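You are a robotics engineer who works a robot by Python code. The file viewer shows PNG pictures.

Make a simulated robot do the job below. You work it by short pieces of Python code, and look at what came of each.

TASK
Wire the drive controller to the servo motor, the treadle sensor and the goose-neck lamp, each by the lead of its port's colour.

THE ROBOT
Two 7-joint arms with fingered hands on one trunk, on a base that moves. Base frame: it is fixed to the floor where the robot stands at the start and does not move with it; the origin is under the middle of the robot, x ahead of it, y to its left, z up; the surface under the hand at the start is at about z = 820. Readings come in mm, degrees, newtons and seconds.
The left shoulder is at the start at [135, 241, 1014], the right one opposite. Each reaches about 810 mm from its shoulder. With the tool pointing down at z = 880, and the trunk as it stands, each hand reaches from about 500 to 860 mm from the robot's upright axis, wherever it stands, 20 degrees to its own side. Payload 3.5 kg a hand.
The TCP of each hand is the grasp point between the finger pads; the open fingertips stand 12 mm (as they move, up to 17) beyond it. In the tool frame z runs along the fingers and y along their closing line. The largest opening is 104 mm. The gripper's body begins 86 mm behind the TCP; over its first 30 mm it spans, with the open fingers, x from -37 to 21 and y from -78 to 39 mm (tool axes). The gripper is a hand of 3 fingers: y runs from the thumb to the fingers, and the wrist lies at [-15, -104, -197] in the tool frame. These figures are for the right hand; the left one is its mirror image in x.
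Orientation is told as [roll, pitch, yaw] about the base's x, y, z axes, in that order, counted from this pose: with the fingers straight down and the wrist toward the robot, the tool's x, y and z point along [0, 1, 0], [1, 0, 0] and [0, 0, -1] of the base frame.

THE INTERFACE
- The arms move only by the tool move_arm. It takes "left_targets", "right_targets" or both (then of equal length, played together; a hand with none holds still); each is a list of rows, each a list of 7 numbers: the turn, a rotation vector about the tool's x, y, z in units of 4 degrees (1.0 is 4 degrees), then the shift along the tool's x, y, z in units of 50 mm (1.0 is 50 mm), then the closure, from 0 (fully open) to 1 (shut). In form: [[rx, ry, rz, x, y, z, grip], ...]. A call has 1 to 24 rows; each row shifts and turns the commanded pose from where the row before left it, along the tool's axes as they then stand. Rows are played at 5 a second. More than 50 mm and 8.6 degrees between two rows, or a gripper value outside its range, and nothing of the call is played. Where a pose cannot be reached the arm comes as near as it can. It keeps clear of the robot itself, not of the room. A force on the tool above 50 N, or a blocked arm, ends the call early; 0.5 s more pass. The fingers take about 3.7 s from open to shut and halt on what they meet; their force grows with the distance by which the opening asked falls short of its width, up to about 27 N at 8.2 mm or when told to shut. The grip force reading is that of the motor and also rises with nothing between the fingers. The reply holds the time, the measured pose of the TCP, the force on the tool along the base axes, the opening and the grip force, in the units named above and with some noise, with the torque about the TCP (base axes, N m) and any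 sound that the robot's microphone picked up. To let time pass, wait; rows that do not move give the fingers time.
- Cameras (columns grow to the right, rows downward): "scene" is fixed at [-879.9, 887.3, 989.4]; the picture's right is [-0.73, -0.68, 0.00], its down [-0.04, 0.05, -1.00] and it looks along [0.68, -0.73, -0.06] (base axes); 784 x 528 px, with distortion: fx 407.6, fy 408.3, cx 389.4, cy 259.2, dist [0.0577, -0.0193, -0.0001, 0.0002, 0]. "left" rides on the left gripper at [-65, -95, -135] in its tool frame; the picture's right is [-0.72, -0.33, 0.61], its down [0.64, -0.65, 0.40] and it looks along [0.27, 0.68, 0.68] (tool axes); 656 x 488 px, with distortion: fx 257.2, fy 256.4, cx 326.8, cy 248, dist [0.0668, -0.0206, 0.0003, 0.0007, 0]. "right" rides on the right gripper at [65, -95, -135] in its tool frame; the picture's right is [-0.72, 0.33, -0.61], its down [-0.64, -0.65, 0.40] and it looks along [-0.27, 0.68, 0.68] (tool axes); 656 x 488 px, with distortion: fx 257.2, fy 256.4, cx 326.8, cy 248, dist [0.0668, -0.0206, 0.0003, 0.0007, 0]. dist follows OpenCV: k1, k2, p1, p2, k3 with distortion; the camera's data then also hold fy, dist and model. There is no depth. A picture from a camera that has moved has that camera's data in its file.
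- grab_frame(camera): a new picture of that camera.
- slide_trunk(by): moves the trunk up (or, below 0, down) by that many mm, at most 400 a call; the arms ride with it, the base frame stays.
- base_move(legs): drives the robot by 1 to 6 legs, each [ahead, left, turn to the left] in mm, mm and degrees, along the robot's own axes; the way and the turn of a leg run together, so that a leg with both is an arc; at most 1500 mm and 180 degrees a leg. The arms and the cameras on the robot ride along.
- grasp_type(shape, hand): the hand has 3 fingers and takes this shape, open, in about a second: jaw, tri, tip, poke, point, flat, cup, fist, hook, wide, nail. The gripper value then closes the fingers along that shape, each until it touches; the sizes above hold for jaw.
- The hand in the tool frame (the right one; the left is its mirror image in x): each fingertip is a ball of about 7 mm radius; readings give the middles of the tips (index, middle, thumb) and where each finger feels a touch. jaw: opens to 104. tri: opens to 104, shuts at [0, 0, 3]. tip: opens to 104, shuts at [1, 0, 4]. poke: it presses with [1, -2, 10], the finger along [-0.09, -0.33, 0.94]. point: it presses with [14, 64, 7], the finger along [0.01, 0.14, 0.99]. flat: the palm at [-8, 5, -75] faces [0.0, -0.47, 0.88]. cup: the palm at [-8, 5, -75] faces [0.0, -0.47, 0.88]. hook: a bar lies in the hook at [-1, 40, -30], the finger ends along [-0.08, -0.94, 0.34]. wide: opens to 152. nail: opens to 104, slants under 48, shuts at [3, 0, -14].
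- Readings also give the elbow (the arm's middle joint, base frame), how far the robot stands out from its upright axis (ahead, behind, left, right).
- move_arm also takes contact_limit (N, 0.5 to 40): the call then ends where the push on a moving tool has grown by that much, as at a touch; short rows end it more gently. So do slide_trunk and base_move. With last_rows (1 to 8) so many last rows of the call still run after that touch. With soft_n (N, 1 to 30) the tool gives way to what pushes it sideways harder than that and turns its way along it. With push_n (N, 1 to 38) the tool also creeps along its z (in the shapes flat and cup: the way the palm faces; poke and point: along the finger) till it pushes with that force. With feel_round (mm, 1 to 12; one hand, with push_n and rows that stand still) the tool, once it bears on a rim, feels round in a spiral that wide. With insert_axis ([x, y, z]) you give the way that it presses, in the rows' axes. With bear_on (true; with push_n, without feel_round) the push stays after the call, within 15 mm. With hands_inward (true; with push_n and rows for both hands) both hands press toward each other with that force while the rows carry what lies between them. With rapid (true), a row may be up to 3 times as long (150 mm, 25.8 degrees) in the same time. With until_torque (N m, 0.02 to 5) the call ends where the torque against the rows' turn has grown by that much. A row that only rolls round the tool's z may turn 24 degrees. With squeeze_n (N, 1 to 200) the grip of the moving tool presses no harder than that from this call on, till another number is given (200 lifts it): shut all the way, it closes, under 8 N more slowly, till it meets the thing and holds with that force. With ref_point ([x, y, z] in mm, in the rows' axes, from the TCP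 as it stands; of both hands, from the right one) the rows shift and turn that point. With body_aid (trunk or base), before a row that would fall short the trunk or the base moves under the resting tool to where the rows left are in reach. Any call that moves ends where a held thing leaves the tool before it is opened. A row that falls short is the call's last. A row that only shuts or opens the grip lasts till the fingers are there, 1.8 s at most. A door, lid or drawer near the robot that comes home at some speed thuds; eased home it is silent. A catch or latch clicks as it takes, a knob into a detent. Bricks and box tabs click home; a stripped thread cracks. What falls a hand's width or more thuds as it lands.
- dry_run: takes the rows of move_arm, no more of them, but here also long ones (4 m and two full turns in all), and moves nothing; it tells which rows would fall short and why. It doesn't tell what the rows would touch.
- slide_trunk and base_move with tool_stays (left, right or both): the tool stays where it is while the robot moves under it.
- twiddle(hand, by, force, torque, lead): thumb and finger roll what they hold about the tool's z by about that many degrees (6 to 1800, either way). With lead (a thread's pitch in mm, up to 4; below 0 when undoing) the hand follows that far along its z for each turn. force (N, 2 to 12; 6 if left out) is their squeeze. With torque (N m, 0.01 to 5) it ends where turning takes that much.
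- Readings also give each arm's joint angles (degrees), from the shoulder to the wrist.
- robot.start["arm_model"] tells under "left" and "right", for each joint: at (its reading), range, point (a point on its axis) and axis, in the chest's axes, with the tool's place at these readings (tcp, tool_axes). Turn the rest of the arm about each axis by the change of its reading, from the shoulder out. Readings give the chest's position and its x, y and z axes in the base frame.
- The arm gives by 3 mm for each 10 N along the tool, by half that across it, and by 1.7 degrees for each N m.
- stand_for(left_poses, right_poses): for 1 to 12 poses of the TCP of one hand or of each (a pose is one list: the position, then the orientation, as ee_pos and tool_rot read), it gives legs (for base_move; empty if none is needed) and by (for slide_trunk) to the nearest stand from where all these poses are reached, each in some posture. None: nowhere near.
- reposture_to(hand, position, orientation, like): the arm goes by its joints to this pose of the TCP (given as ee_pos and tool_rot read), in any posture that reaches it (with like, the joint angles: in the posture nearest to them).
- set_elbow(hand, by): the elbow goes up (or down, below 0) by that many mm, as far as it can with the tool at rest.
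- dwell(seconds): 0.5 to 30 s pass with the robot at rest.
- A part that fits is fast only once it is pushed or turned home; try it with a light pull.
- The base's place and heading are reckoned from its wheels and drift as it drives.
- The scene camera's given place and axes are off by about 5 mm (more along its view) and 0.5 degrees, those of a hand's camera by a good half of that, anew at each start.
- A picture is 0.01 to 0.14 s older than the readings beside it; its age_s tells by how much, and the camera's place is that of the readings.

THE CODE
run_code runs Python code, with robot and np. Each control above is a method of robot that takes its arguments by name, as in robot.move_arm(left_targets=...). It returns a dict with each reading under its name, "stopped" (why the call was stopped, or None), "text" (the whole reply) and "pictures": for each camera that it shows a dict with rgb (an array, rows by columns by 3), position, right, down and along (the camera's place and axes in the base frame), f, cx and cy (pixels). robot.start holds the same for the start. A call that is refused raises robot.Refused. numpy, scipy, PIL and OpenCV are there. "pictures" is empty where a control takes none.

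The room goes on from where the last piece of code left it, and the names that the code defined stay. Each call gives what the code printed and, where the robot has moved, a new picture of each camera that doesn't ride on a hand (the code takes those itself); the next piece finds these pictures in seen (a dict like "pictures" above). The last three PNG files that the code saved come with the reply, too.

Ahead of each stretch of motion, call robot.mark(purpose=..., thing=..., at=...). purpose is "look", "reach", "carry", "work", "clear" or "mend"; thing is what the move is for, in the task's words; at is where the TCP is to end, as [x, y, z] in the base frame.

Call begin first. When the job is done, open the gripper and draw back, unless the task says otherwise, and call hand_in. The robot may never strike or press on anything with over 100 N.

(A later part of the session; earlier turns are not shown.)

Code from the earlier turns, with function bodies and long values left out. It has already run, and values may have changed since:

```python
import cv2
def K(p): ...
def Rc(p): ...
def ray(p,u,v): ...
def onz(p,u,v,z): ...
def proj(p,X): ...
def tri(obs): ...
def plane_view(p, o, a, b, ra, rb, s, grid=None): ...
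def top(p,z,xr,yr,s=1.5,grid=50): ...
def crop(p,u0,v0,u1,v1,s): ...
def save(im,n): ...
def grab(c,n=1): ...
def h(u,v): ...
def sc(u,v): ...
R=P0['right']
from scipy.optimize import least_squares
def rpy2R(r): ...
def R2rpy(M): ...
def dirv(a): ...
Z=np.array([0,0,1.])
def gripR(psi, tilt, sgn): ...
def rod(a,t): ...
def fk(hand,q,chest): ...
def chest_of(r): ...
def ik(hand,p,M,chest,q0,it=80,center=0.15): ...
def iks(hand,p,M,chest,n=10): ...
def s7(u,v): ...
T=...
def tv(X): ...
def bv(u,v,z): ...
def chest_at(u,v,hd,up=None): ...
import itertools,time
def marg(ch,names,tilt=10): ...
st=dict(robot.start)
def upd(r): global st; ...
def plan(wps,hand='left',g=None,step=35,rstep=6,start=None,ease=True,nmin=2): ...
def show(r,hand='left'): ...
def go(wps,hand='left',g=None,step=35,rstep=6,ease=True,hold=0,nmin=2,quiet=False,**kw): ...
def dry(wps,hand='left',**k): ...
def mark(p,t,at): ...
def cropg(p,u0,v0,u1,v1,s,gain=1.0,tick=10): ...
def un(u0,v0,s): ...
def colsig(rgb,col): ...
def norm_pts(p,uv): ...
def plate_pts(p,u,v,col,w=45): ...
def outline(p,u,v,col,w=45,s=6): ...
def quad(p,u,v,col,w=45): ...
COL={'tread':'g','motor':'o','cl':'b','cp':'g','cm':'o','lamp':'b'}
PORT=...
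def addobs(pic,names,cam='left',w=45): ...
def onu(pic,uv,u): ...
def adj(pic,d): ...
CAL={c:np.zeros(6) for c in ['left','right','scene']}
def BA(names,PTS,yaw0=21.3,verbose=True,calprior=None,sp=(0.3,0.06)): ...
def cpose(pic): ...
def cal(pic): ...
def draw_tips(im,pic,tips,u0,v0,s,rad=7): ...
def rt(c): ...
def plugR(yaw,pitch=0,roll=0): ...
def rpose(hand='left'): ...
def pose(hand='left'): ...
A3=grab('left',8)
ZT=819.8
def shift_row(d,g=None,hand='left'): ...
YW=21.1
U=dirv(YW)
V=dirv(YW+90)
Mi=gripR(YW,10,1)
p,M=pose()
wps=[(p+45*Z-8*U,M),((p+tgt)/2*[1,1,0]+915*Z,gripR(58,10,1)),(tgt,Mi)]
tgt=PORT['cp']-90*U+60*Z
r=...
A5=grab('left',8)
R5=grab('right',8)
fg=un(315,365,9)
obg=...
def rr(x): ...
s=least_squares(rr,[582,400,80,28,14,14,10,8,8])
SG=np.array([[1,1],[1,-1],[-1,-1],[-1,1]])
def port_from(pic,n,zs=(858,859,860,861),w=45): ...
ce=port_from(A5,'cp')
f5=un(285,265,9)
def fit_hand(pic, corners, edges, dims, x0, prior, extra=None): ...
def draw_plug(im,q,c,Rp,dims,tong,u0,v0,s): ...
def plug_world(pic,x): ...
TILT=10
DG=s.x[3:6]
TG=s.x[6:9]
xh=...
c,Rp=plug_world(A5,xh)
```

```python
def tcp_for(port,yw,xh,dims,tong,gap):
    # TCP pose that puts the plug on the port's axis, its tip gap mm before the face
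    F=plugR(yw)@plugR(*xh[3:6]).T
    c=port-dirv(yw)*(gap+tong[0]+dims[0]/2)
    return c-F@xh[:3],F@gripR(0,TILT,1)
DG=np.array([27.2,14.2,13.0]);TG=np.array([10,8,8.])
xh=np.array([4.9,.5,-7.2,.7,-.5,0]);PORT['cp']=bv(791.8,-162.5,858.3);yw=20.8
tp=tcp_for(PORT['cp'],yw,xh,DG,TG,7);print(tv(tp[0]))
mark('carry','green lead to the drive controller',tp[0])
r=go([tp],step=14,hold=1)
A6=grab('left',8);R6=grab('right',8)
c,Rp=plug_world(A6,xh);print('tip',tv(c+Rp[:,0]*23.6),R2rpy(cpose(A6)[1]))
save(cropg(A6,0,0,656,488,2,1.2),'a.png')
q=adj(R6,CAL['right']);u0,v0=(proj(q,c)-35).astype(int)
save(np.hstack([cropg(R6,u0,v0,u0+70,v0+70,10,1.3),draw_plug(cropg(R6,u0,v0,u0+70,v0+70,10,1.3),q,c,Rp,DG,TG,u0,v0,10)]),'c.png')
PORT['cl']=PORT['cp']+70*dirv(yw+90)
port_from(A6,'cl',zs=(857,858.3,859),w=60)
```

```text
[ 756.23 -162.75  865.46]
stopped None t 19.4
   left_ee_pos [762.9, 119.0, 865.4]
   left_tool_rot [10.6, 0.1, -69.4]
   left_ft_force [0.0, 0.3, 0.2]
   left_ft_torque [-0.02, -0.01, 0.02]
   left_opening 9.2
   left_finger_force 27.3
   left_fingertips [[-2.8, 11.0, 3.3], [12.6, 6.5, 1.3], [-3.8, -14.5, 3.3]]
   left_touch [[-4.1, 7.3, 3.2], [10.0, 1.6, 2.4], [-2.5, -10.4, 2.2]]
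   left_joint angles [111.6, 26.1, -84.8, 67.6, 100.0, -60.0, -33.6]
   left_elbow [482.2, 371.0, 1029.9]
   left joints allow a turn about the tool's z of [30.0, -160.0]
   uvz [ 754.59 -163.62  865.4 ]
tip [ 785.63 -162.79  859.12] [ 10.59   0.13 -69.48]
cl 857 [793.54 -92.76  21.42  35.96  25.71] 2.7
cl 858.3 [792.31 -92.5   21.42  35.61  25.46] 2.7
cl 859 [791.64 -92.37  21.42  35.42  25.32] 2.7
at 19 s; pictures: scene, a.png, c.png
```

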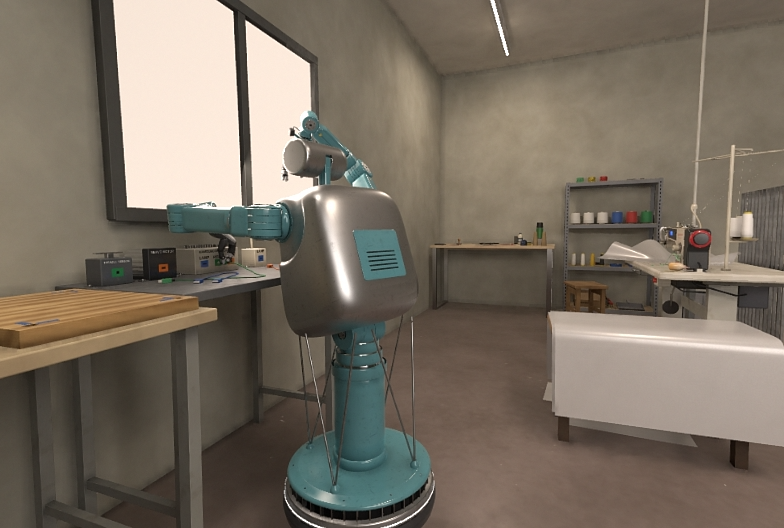

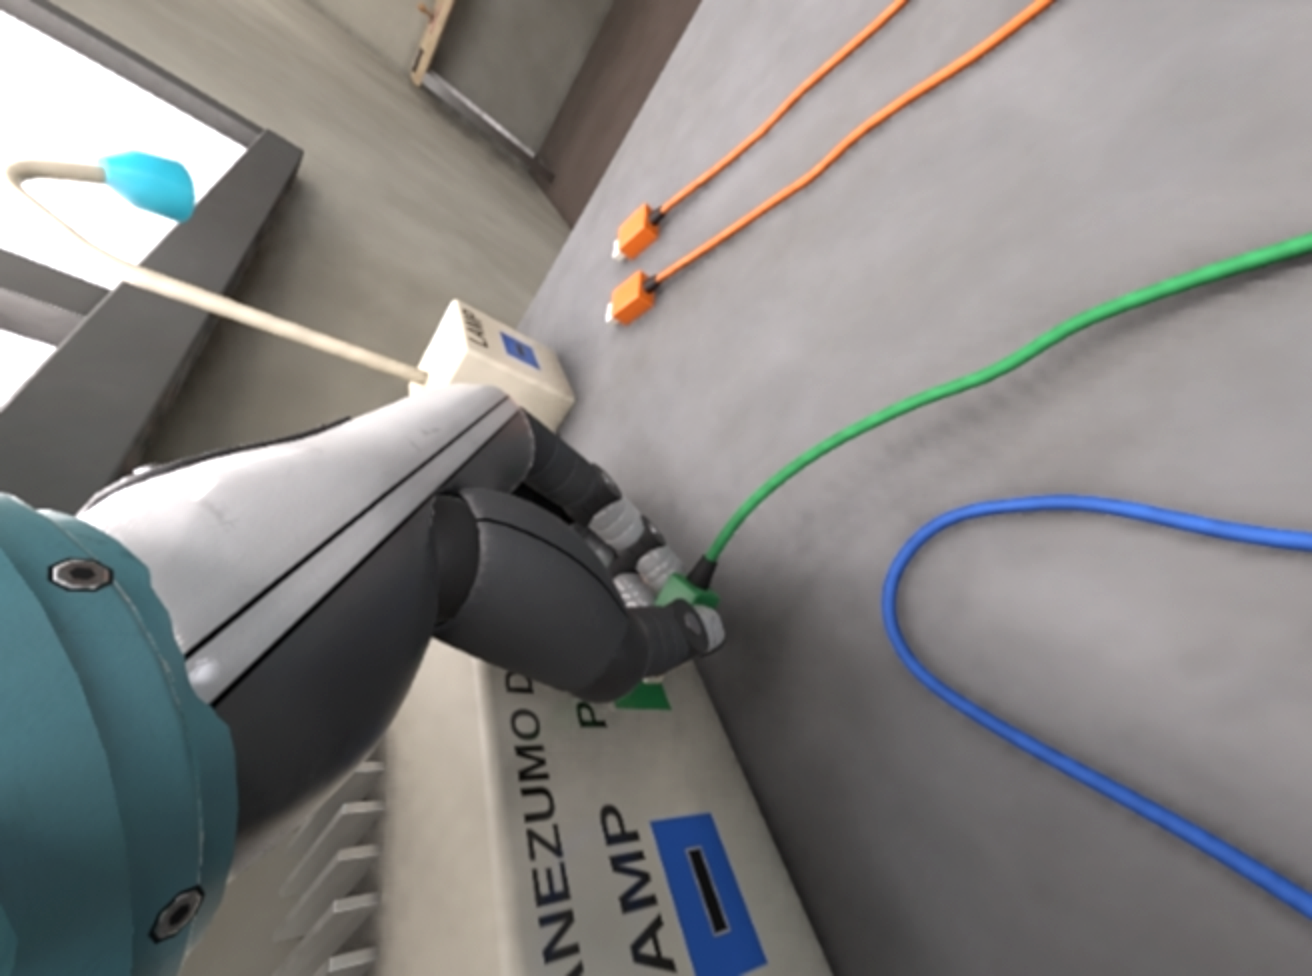

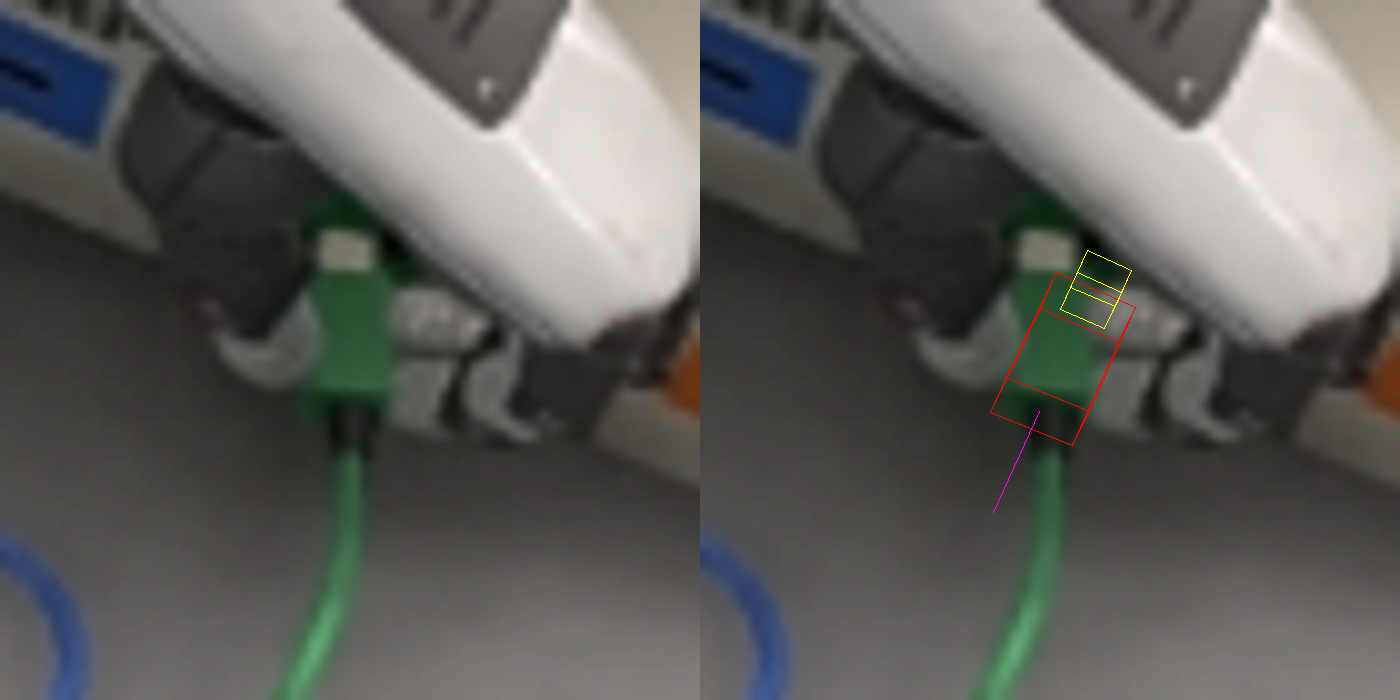

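```python
mark('mend','green lead',pose()[0])
r=upd(robot.move_arm(left_targets=[shift_row([0,0,0])]*3,squeeze_n=14));show(r)
A7=grab('left',8);R7=grab('right',8)
def views(A,Rr,x,dims,tong):
    c,Rp=plug_world(A,x)
    save(np.hstack([cropg(A,300,265,380,360,8,1.3),draw_plug(cropg(A,300,265,380,360,8,1.3),cal(A),c,Rp,dims,tong,300,265,8)]),'b.png')
    if Rr is not None:
        q=adj(Rr,CAL['right']);u0,v0=(proj(q,c)-35).astype(int)
        if u0>-35: save(np.hstack([cropg(Rr,u0,v0,u0+70,v0+70,8,1.3),draw_plug(cropg(Rr,u0,v0,u0+70,v0+70,8,1.3),q,c,Rp,dims,tong,u0,v0,8)]),'c.png')
views(A7,R7,xh,DG,TG)
```

```text
stopped None t 20.6
   left_ee_pos [762.9, 119.1, 865.6]
   left_tool_rot [10.7, 0.1, -69.4]
   left_ft_force [0.0, -0.3, -0.2]
   left_mean force [0.36, -0.12, -0.02]
   left_ft_torque [0.03, 0.0, 0.01]
   left_opening 8.6
   left_finger_force 14.2
   left_fingertips [[-6.2, 10.8, 3.1], [11.0, 11.4, 3.8], [1.0, -12.3, 2.2]]
   left_touch [[-5.9, 6.7, 3.4], [10.7, 6.8, 3.5], [1.0, -7.9, 3.3]]
   left_joint angles [111.6, 26.1, -84.8, 67.7, 100.0, -60.0, -33.6]
   left_elbow [482.2, 371.0, 1029.9]
   left joints allow a turn about the tool's z of [30.0, -160.0]
   uvz [ 754.63 -163.53  865.6 ]
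  * right_mean force [0.1, 0.03, -0.01]
at 21 s; pictures: scene, b.png, c.png
```

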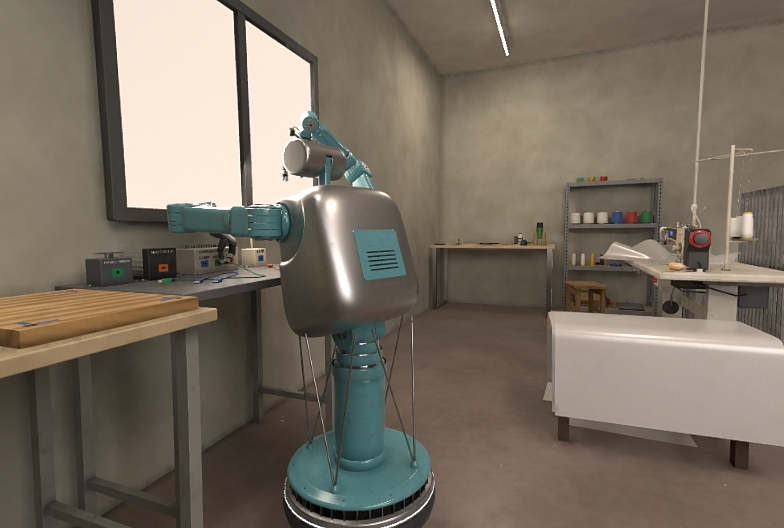

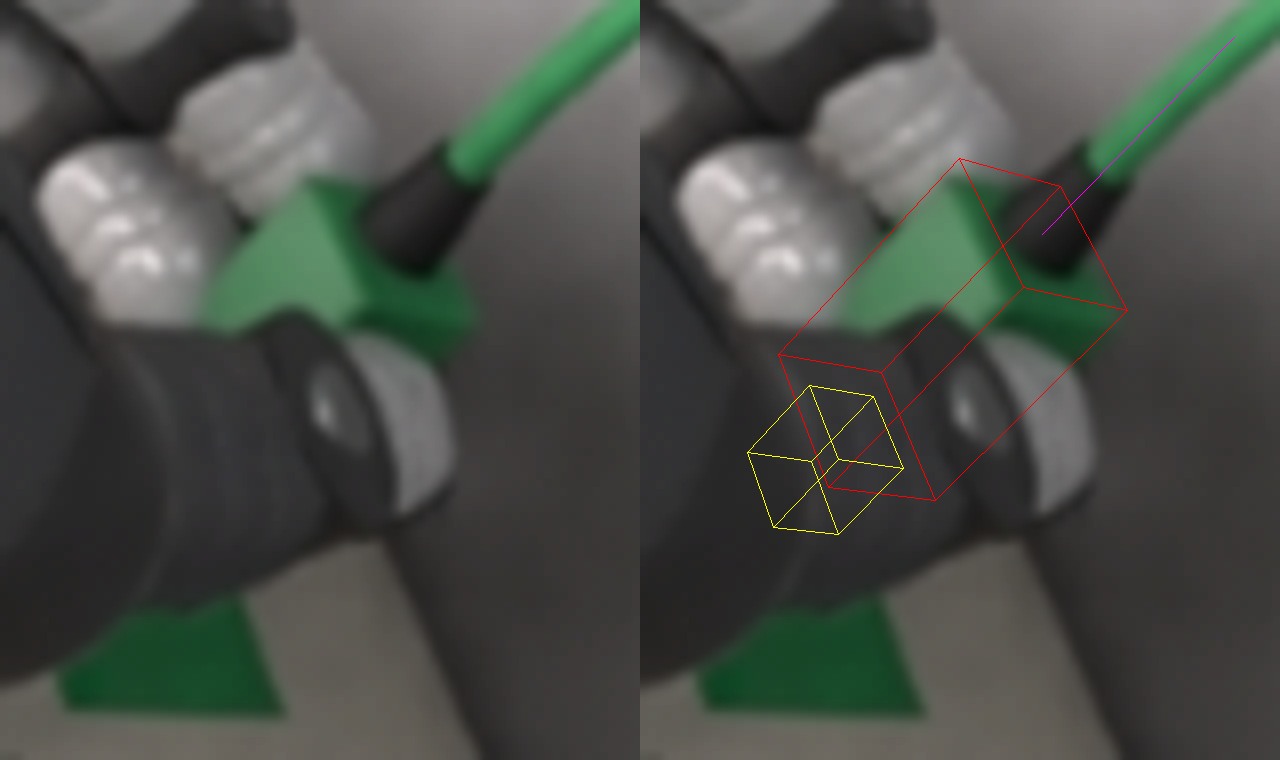

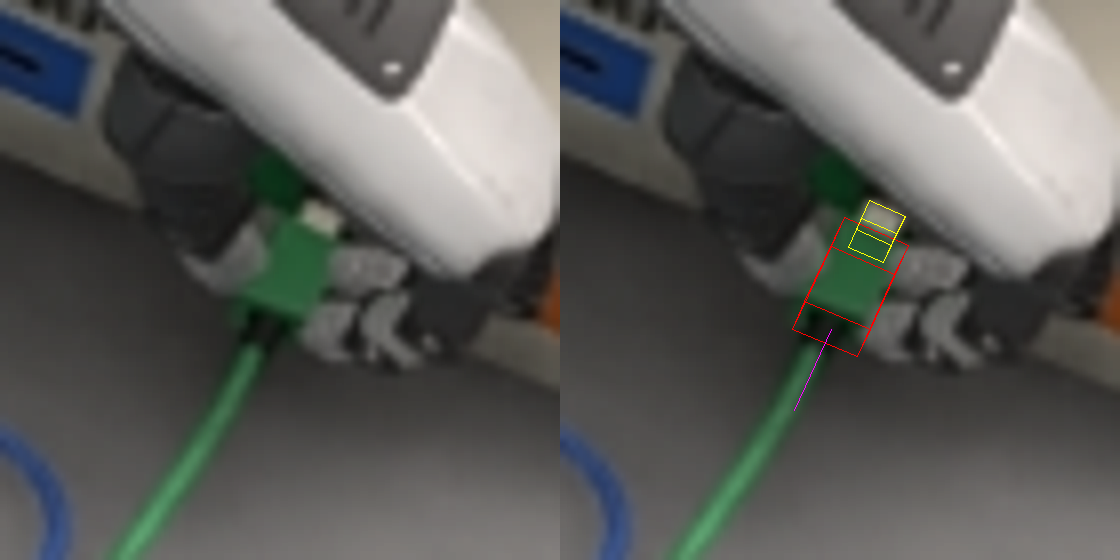

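```python
f8=un(300,265,8)
kc=lambda dims,l=11.0:(-(dims[0]/2+l)/(dims[0]/2),0,0)
fb=un(300,265,10)
for l in [10,11,12]:
    fit_hand(A5,{(-1,-1,1):f5(495,180),(-1,1,1):f5(563,321),(-1,1,-1):f5(678,346),kc(DG,l):fb(600,184)},[((-1,-1,1),(1,-1,1),f5(360,326))],DG,[4.5,0.3,-6.5,0,0,0],[2,.7,.8,1.5,3,4])
x7=fit_hand(A7,{(-1,-1,1):f8(310,175),(-1,1,1):f8(368,303),(-1,1,-1):f8(481,320),kc(DG):f8(471,162)},[((-1,-1,1),(1,-1,1),f8(212,275))],DG,[5.5,0.6,-6.5,-1,0,0],[2,.7,.8,1.5,5,4])
views(A7,R7,x7,DG,TG)
c,Rp=plug_world(A7,x7);print('tip',tv(c+Rp[:,0]*23.6),'port',tv(PORT['cp']))
save(plane_view(cal(A7),PORT['cp'],-V,-Z,(-100,30),(-50,50),8),'a.png')
```

```text
in hand [ 4.54  0.7  -6.98  1.14 -1.07  0.57] sd [0.44 0.46 0.57 0.95 1.25 1.34] res [-0.54 -1.29  0.52 -0.56  1.7   0.04 -1.37  2.07 -0.58]
in hand [ 4.92  0.52 -7.21  1.08 -1.15  0.48] sd [0.45 0.46 0.57 0.95 1.25 1.34] res [-1.08 -0.64 -0.07  0.08  1.08  0.54  0.29  0.25 -0.52]
in hand [ 5.29  0.32 -7.5   0.9  -1.43  0.39] sd [0.45 0.45 0.57 0.95 1.25 1.34] res [-1.6  -0.02 -0.72  0.78  0.49  0.99  1.92 -1.55 -0.44]
in hand [ 5.68  0.95 -6.93 -0.94 -3.37 -0.55] sd [0.47 0.46 0.57 0.99 1.36 1.32] res [-0.71 -1.43  0.5   0.27 -0.64  0.35  0.19  0.21  0.45]
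tip [ 786.37 -162.88  858.36] port [ 791.8 -162.5  858.3]
at 21 s; pictures: b.png, c.png, a.png
```

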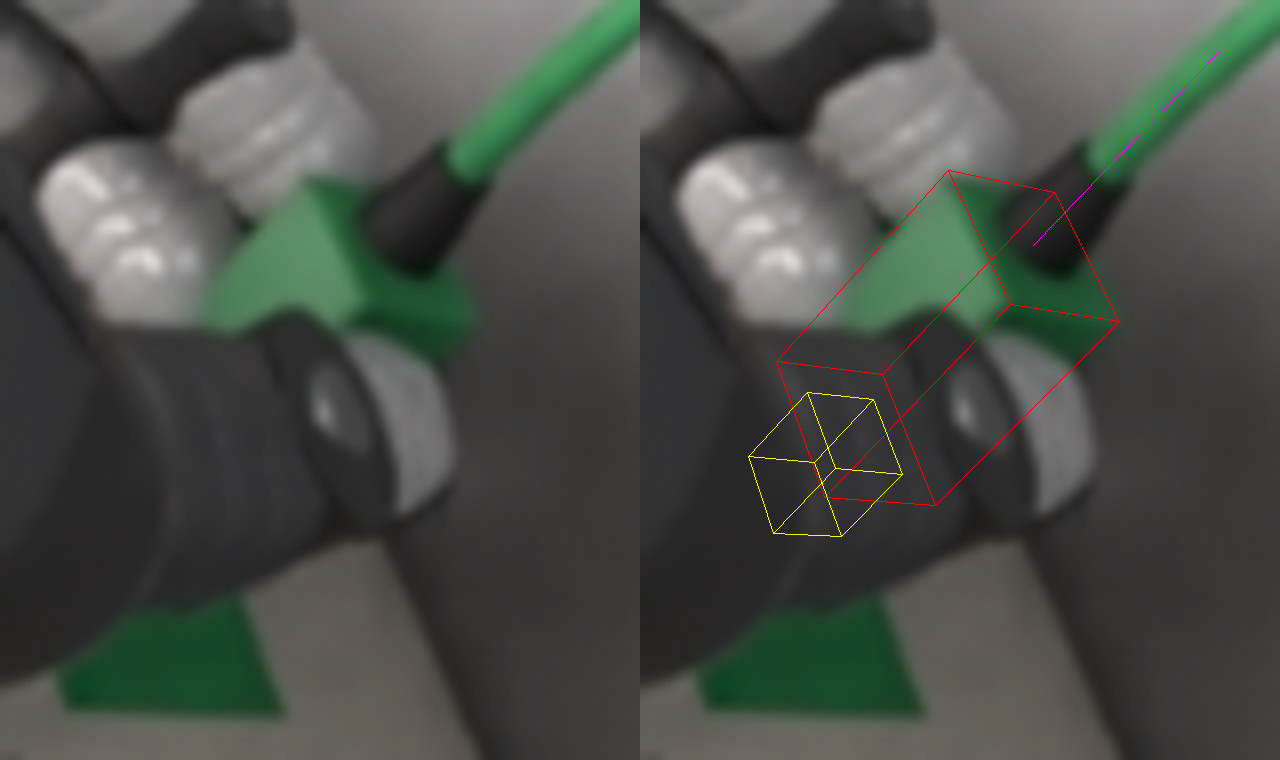

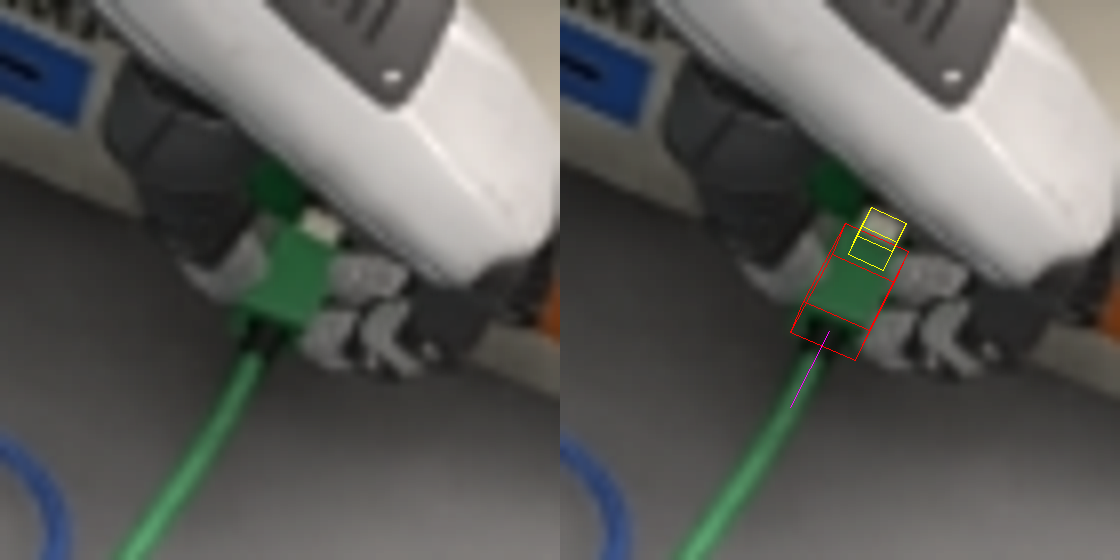

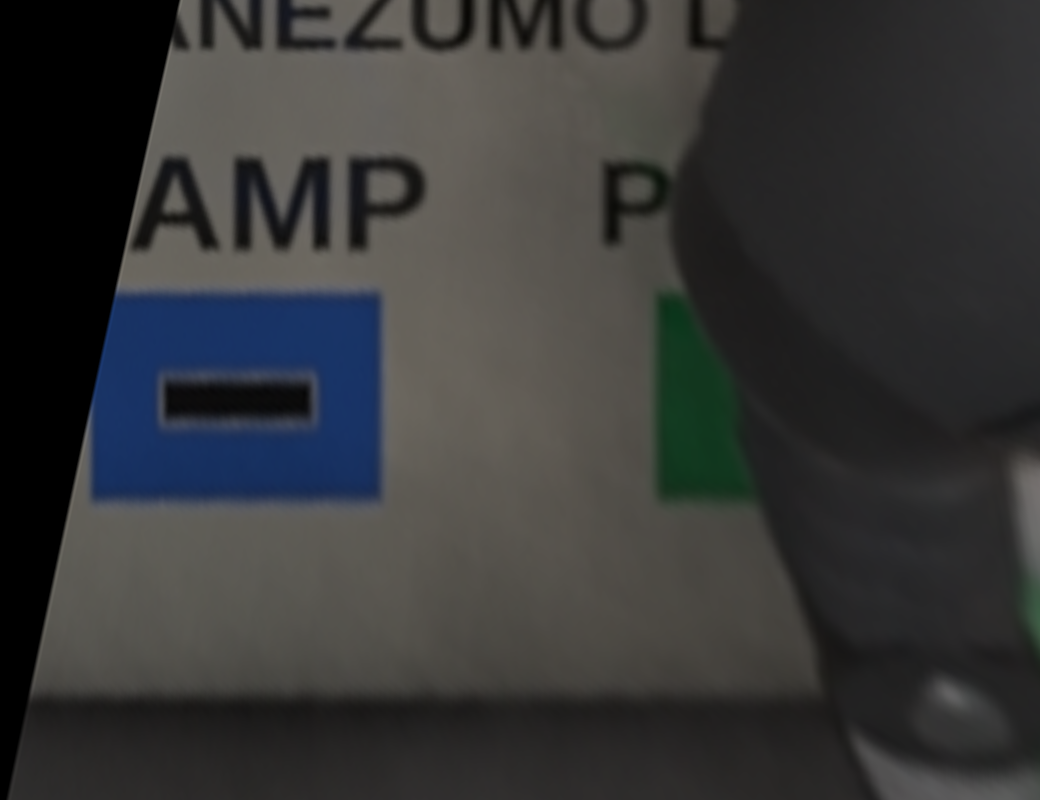

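```python
xh=x7*np.array([1,1,1,1,.8,0])
t1=tcp_for(PORT['cp']+0.2*Z,yw,xh,DG,TG,2.5);t2=tcp_for(PORT['cp']+0.2*Z,yw,xh,DG,TG,-11)
mark('work','green lead into the drive controller',t2[0])
r=go([t1,t2],step=1.2,rstep=.7,ease=False,contact_limit=6)
def state(x,dims,tong,right=True):
    A=grab('left',8);Rr=grab('right',8) if right else None
    c,Rp=plug_world(A,x);print('tcp',tv(cpose(A)[0]),'tip',tv(c+Rp[:,0]*(dims[0]/2+tong[0])),'F uvz',tv(np.array(st.get('left_mean force',st['left_ft_force']))))
    views(A,Rr,x,dims,tong);return A,Rr
A8,R8=state(x7,DG,TG)
```

```text
stopped stopped in row 11 (left hand): the force on the tool changed by as much as was asked; the commanded pose now lies on the row's line, as far along as the tool got t 23.4
   left_ee_pos [768.8, 118.7, 866.6]
   left_tool_rot [12.2, -0.4, -69.0]
   left_ft_force [-1.3, -1.3, -1.0]
   left_ft_torque [0.01, 0.0, 0.01]
   left_opening 10.4
   left_finger_force 13.9
   left_fingertips [[-4.6, 10.5, 3.8], [10.7, 11.0, 2.6], [0.1, -14.3, 3.5]]
   left_touch [[-5.8, 6.8, 3.5], [11.2, 5.8, 3.0], [0.0, -7.3, 2.9]]
   left_joint angles [111.4, 26.4, -84.8, 68.3, 98.2, -58.6, -32.9]
   left_elbow [483.9, 373.7, 1029.5]
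   left joints allow a turn about the tool's z of [30.0, -150.0]
   uvz [ 759.99 -166.02  866.6 ]
  * stopped in row 11 (left hand) the force on the tool changed by as much as was asked; the commanded pose now lies on the row's line, as far along as the tool got
tcp [ 761.8  -163.23  866.54] tip [ 791.33 -162.73  859.37] F uvz [-1.68 -0.74 -1.  ]
at 23 s; pictures: scene, b.png, c.png
```

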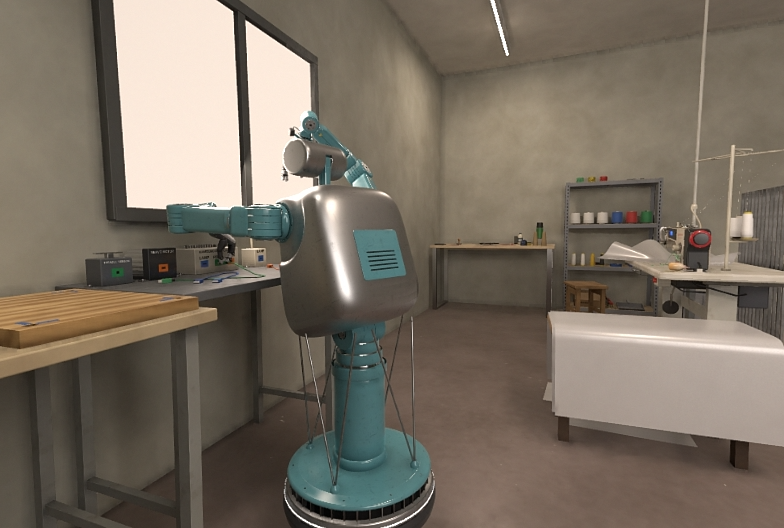

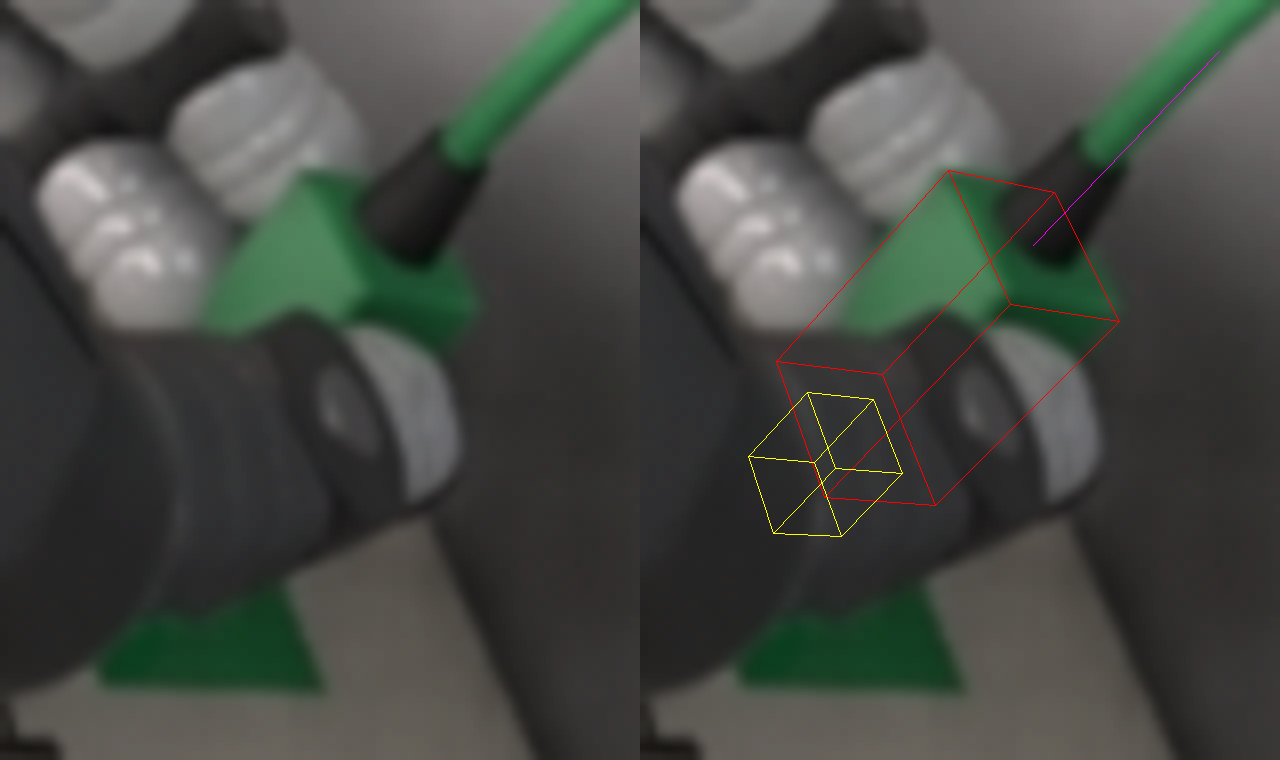

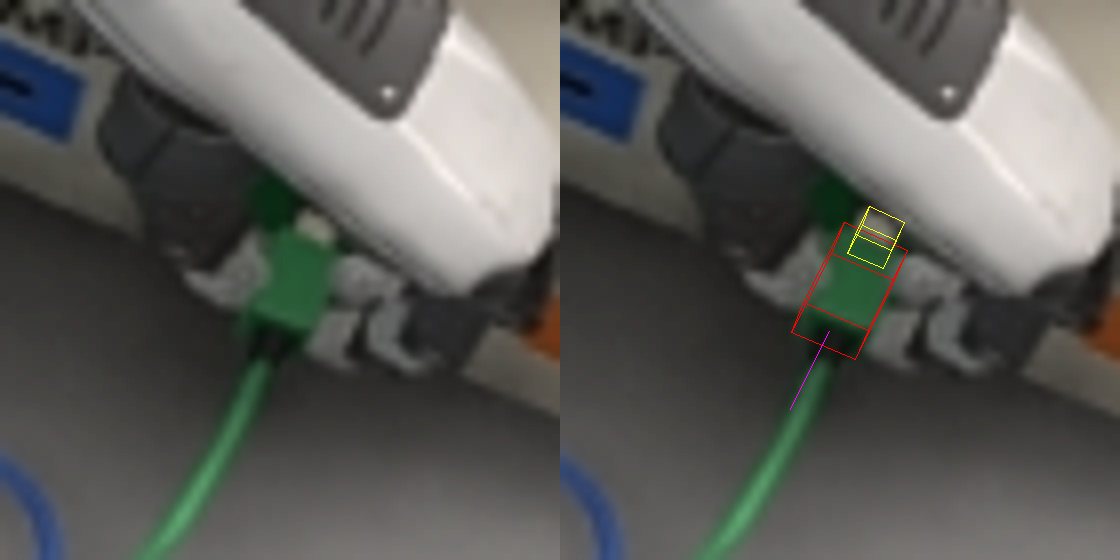

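```python
x8=fit_hand(A8,{(-1,-1,1):f8(303,165),(-1,1,1):f8(370,291),(-1,1,-1):f8(484,305),kc(DG):f8(463,146)},[((-1,-1,1),(1,-1,1),f8(210,280))],DG,[5.5,1.2,-6.8,2,-3,0],[1,.7,.8,3,4,3])
views(A8,R8,x8,DG,TG)
c,Rp=plug_world(A8,x8);print('tip',tv(c+Rp[:,0]*23.6),'port',tv(PORT['cp']))
ims=[]
for Rr in [R5,R6,R7,R8]:
    im=plane_view(adj(Rr,CAL['right']),PORT['cp'],-V,-Z,(-95,95),(-22,22),7)
    im=np.clip(im*1.8,0,255).astype(np.uint8)
    for t in (-70,0,70): cv2.drawMarker(im,(int((95+t)*7),22*7),(255,0,0),0,20)
    ims.append(im)
save(np.vstack(ims),'a.png')
```

```text
in hand [ 5.03  1.09 -6.83  2.16 -4.85 -0.85] sd [0.45 0.45 0.55 1.19 1.39 1.27] res [-0.26 -0.27  0.08  0.07 -0.82  0.14  0.49 -0.15  0.43]
tip [ 790.65 -161.32  858.82] port [ 791.8 -162.5  858.3]
at 23 s; pictures: b.png, c.png, a.png
```

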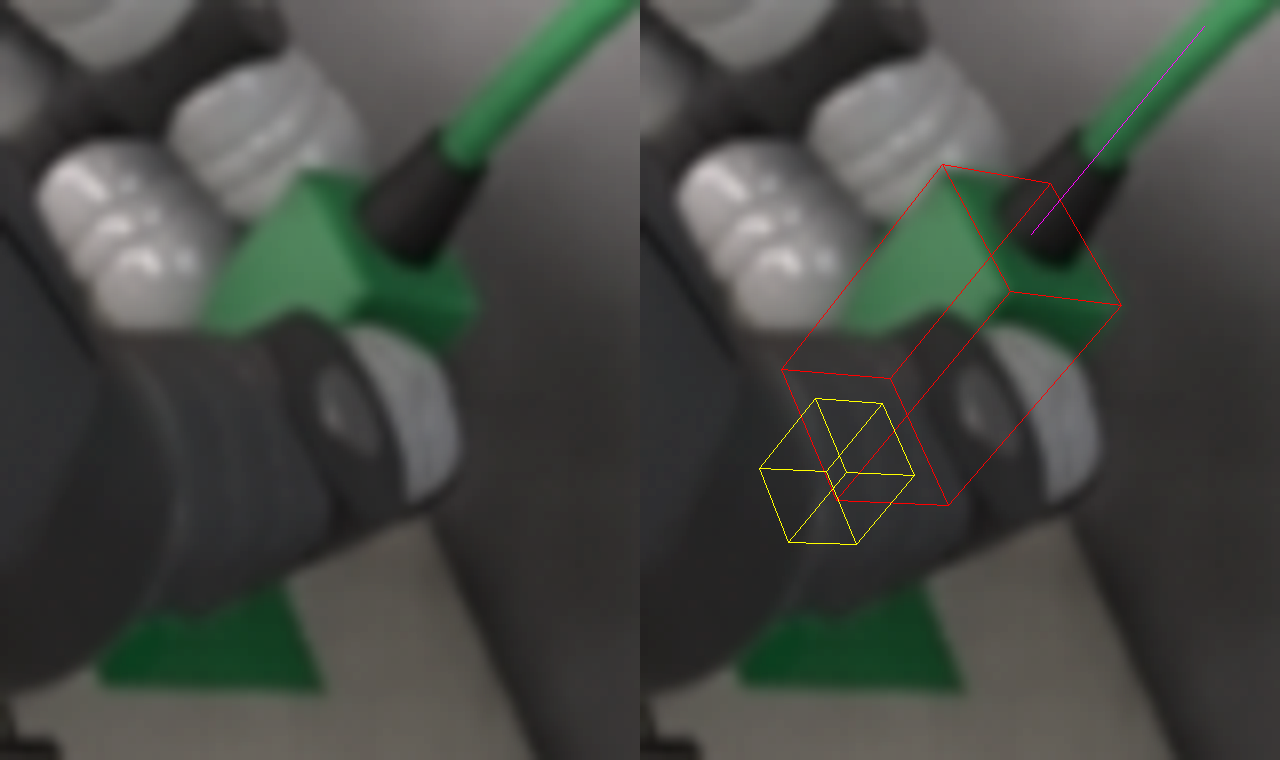

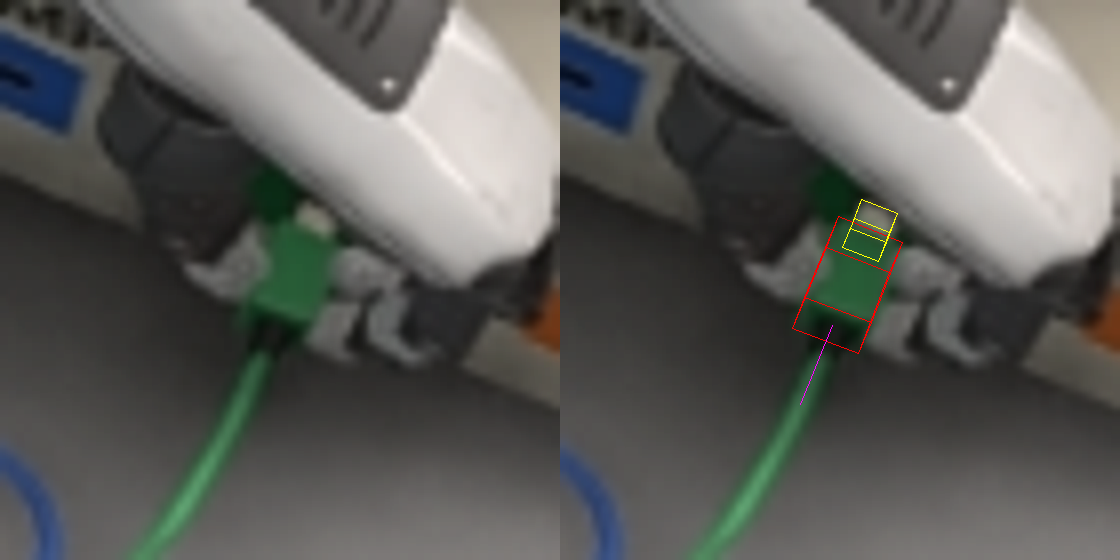

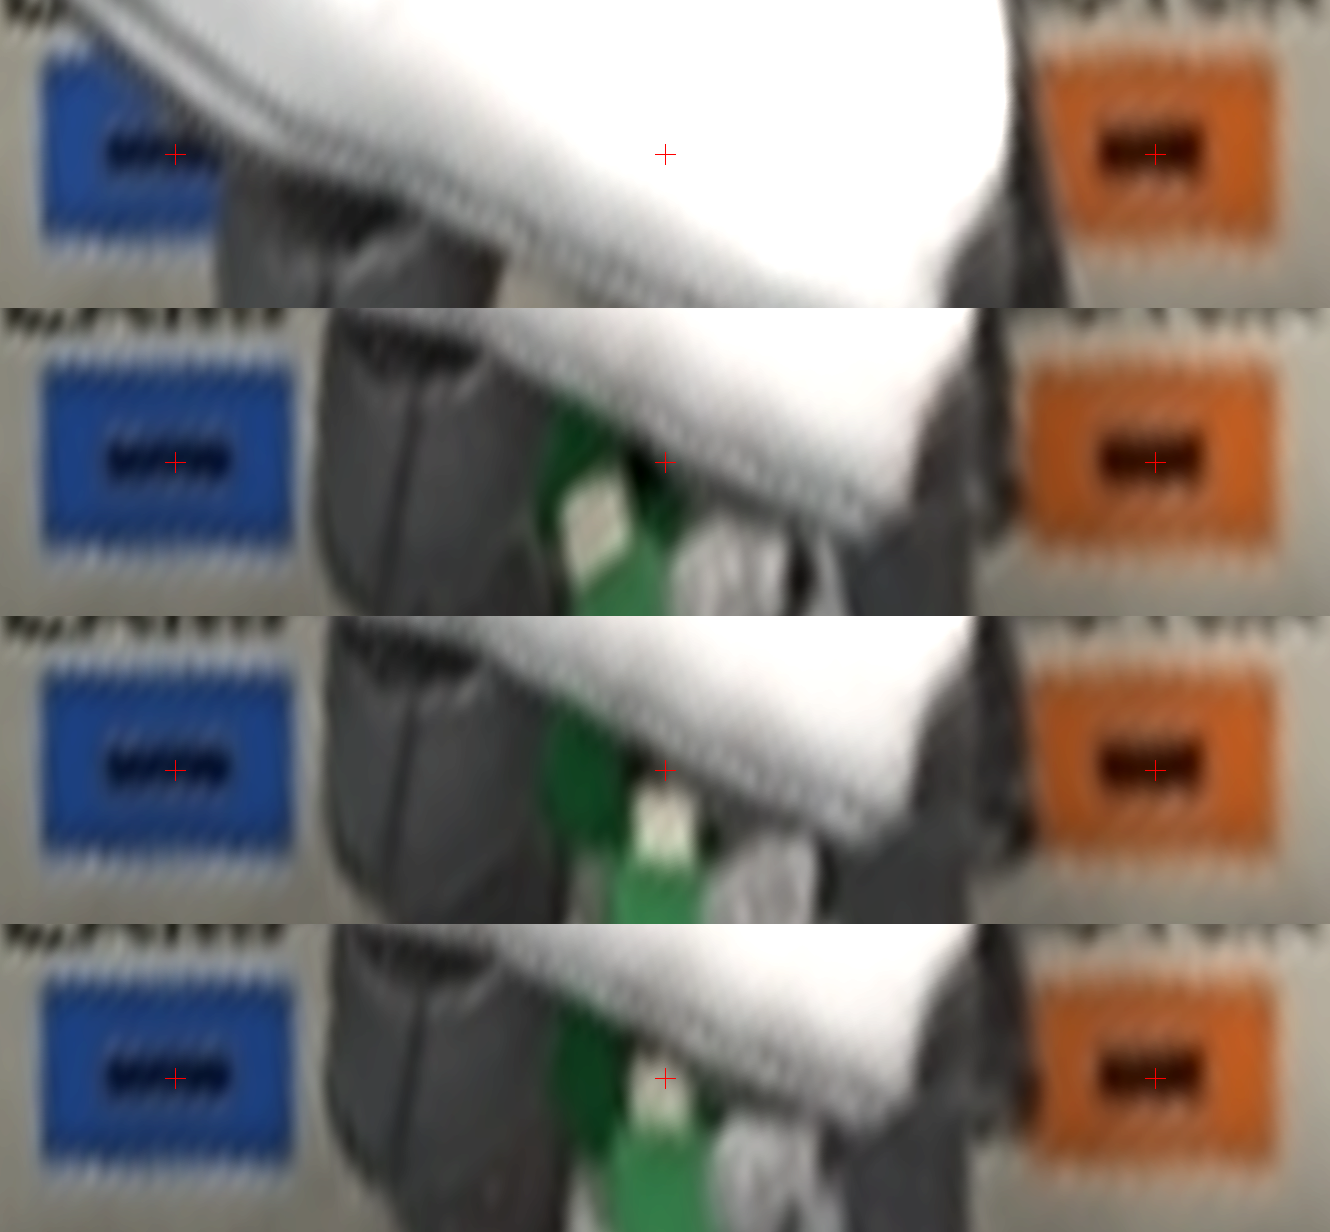

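```python
def press(push=13,feel=2.5,rows=3,**k):
    ax=rpose()[1].T@dirv(yw)
    kw=dict(feel_round=feel) if feel else {}
    r=upd(robot.move_arm(left_targets=[shift_row([0,0,0])]*rows,push_n=push,insert_axis=[float(a) for a in ax],**kw,**k));show(r)
    print([l for l in r['text'].split('\n') if not l.startswith(('left_','right_','chest','stands','trunk','robot x'))]);return r
r=press()
A9,R9=state(x8,DG,TG)
def faceview(Rr,port,n='a.png'):
    im=plane_view(adj(Rr,CAL['right']),port,-V,-Z,(-95,95),(-22,70),7)
    im=np.clip(im*1.8,0,255).astype(np.uint8)
    for t in (-70,0,70): cv2.drawMarker(im,(int((95+t)*7),22*7),(255,0,0),0,20)
    save(im,n)
faceview(R9,PORT['cp'])
```

```text
stopped stopped in row 3 (left hand): it sank and bears again, or is held from two sides; the commanded pose is now the measured one t 27.3
   left_ee_pos [773.9, 122.1, 867.2]
   left_tool_rot [11.7, 0.0, -68.4]
   left_ft_force [-4.5, -2.1, -0.1]
   left_mean force [-4.83, -1.89, 0.6]
   left_ft_torque [-0.02, 0.05, 0.0]
   left_opening 9.2
   left_finger_force 13.8
   left_fingertips [[-5.4, 12.5, 4.4], [11.0, 11.4, 3.6], [-0.9, -13.1, 3.1]]
   left_touch [[-5.5, 7.0, 3.3], [11.3, 6.2, 3.9], [-0.2, -8.7, 2.6]]
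   left_joint angles [111.4, 25.1, -84.1, 65.6, 98.4, -59.8, -33.8]
   left_elbow [484.6, 369.8, 1028.9]
   left joints allow a turn about the tool's z of [30.0, -150.0]
   uvz [ 765.97 -164.69  867.2 ]
  * right_mean force [0.17, 0.0, -0.05]
  * the left tool went since the first touch [4.8, 1.7, 2.0]
  * stopped in row 3 (left hand) it sank and bears again, or is held from two sides; the commanded pose is now the measured one
['time_s: 27.3', "left joints allow a turn about the tool's z of: [30.0, -150.0]", 'the left tool went since the first touch: [4.8, 1.7, 2.0]', 'stopped in row 3 (left hand): it sank and bears again, or is held from two sides; the commanded pose is now the measured one']
tcp [ 766.69 -165.18  867.37] tip [ 795.45 -162.97  859.42] F uvz [-5.19 -0.02  0.6 ]
at 27 s; pictures: scene, b.png, c.png, a.png
```

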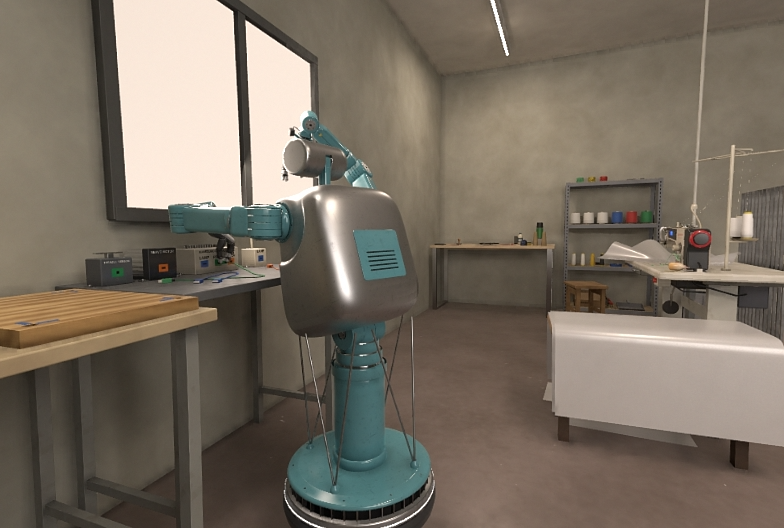

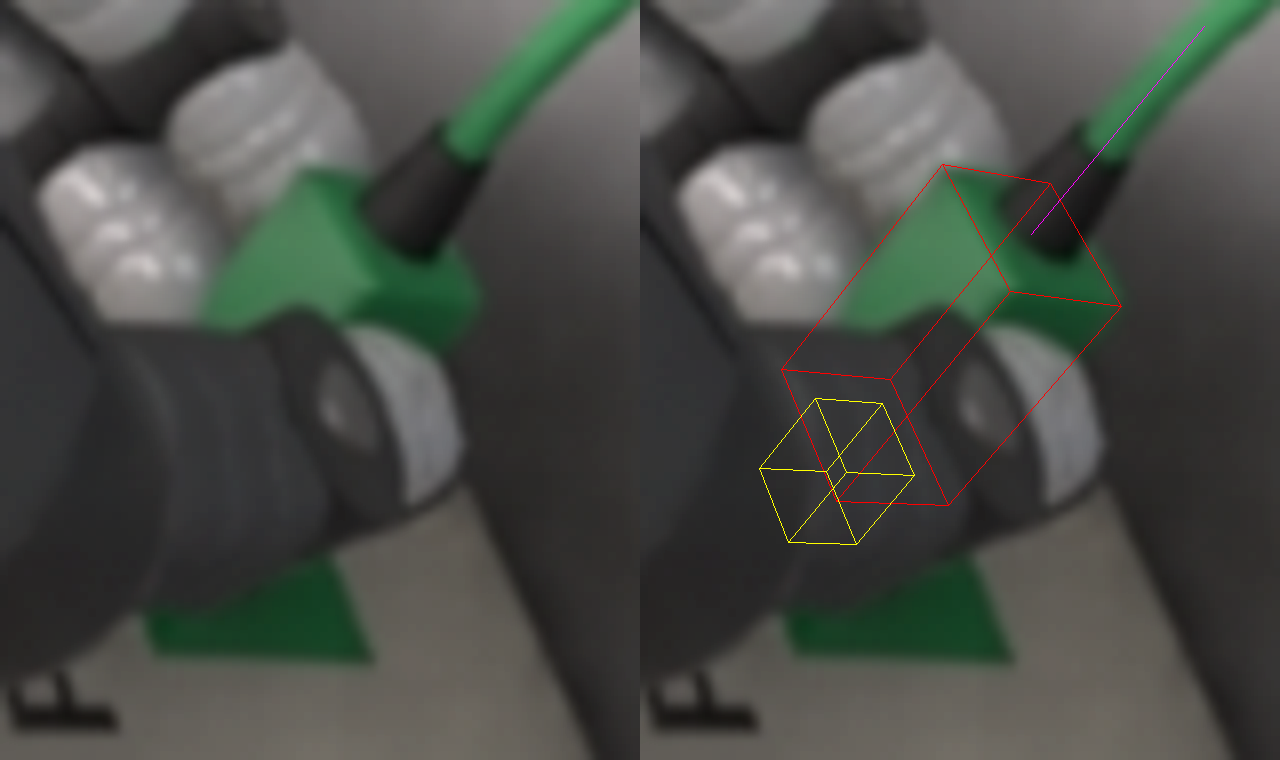

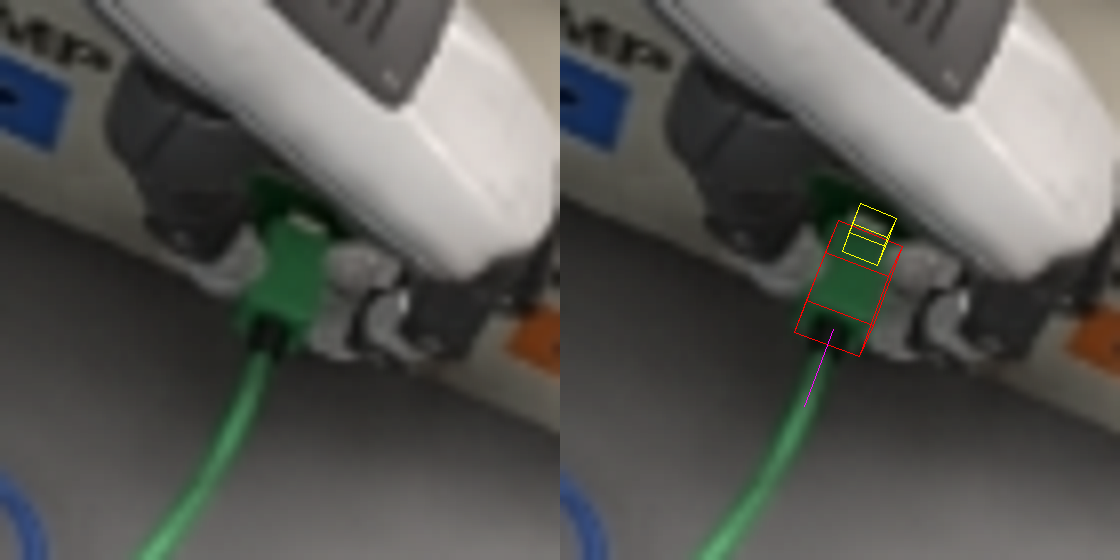

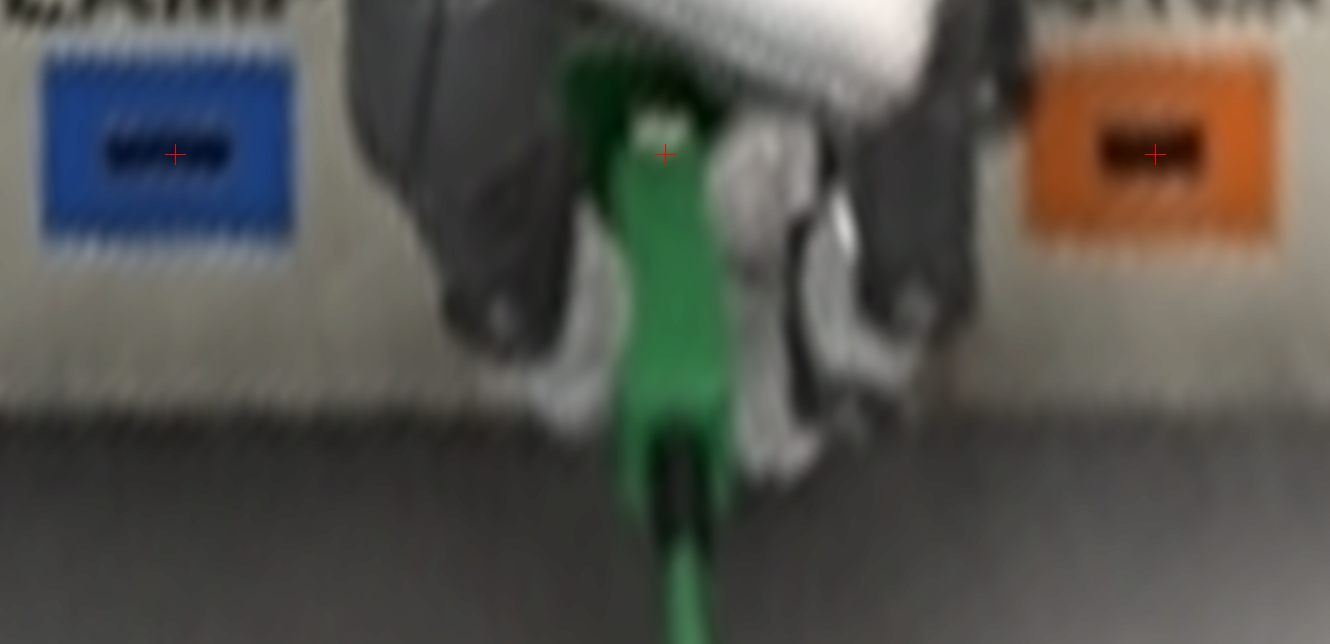

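```python
def extra(r): print([l for l in r['text'].split('\n') if not l.startswith(('left_','right_','chest','stands','trunk','robot x','left joints'))])
d=dirv(yw)
rows=[shift_row(0.6*V-0.6*Z+0.5*d)]*2+[shift_row(1.0*d)]*11
r=upd(robot.move_arm(left_targets=rows,contact_limit=18,squeeze_n=20));show(r);extra(r)
A9,R9=state(x8,DG,TG);faceview(R9,PORT['cp'])
```

```text
stopped None t 30.4
   left_ee_pos [779.6, 124.1, 866.6]
   left_tool_rot [11.4, 0.2, -68.8]
   left_ft_force [-16.1, -5.5, 0.8]
   left_ft_torque [0.0, 0.05, -0.11]
   left_opening 10.5
   left_finger_force 20.4
   left_fingertips [[-4.4, 11.0, 2.9], [9.9, 10.6, 2.9], [-3.6, -13.5, 2.9]]
   left_touch [[-6.1, 7.7, 2.8], [10.5, 6.7, 3.3], [-2.5, -8.0, 2.9]]
   left_joint angles [110.9, 23.7, -83.3, 61.8, 99.4, -60.9, -36.9]
   left_elbow [487.1, 359.5, 1028.8]
   left joints allow a turn about the tool's z of [30.0, -150.0]
   uvz [ 772.01 -164.87  866.6 ]
  * heard snap
['time_s: 30.4', 'heard: snap']
tcp [ 773.06 -164.96  865.96] tip [ 801.81 -162.89  857.93] F uvz [-17.     0.66   0.8 ]
at 30 s; pictures: scene, b.png, c.png, a.png
```

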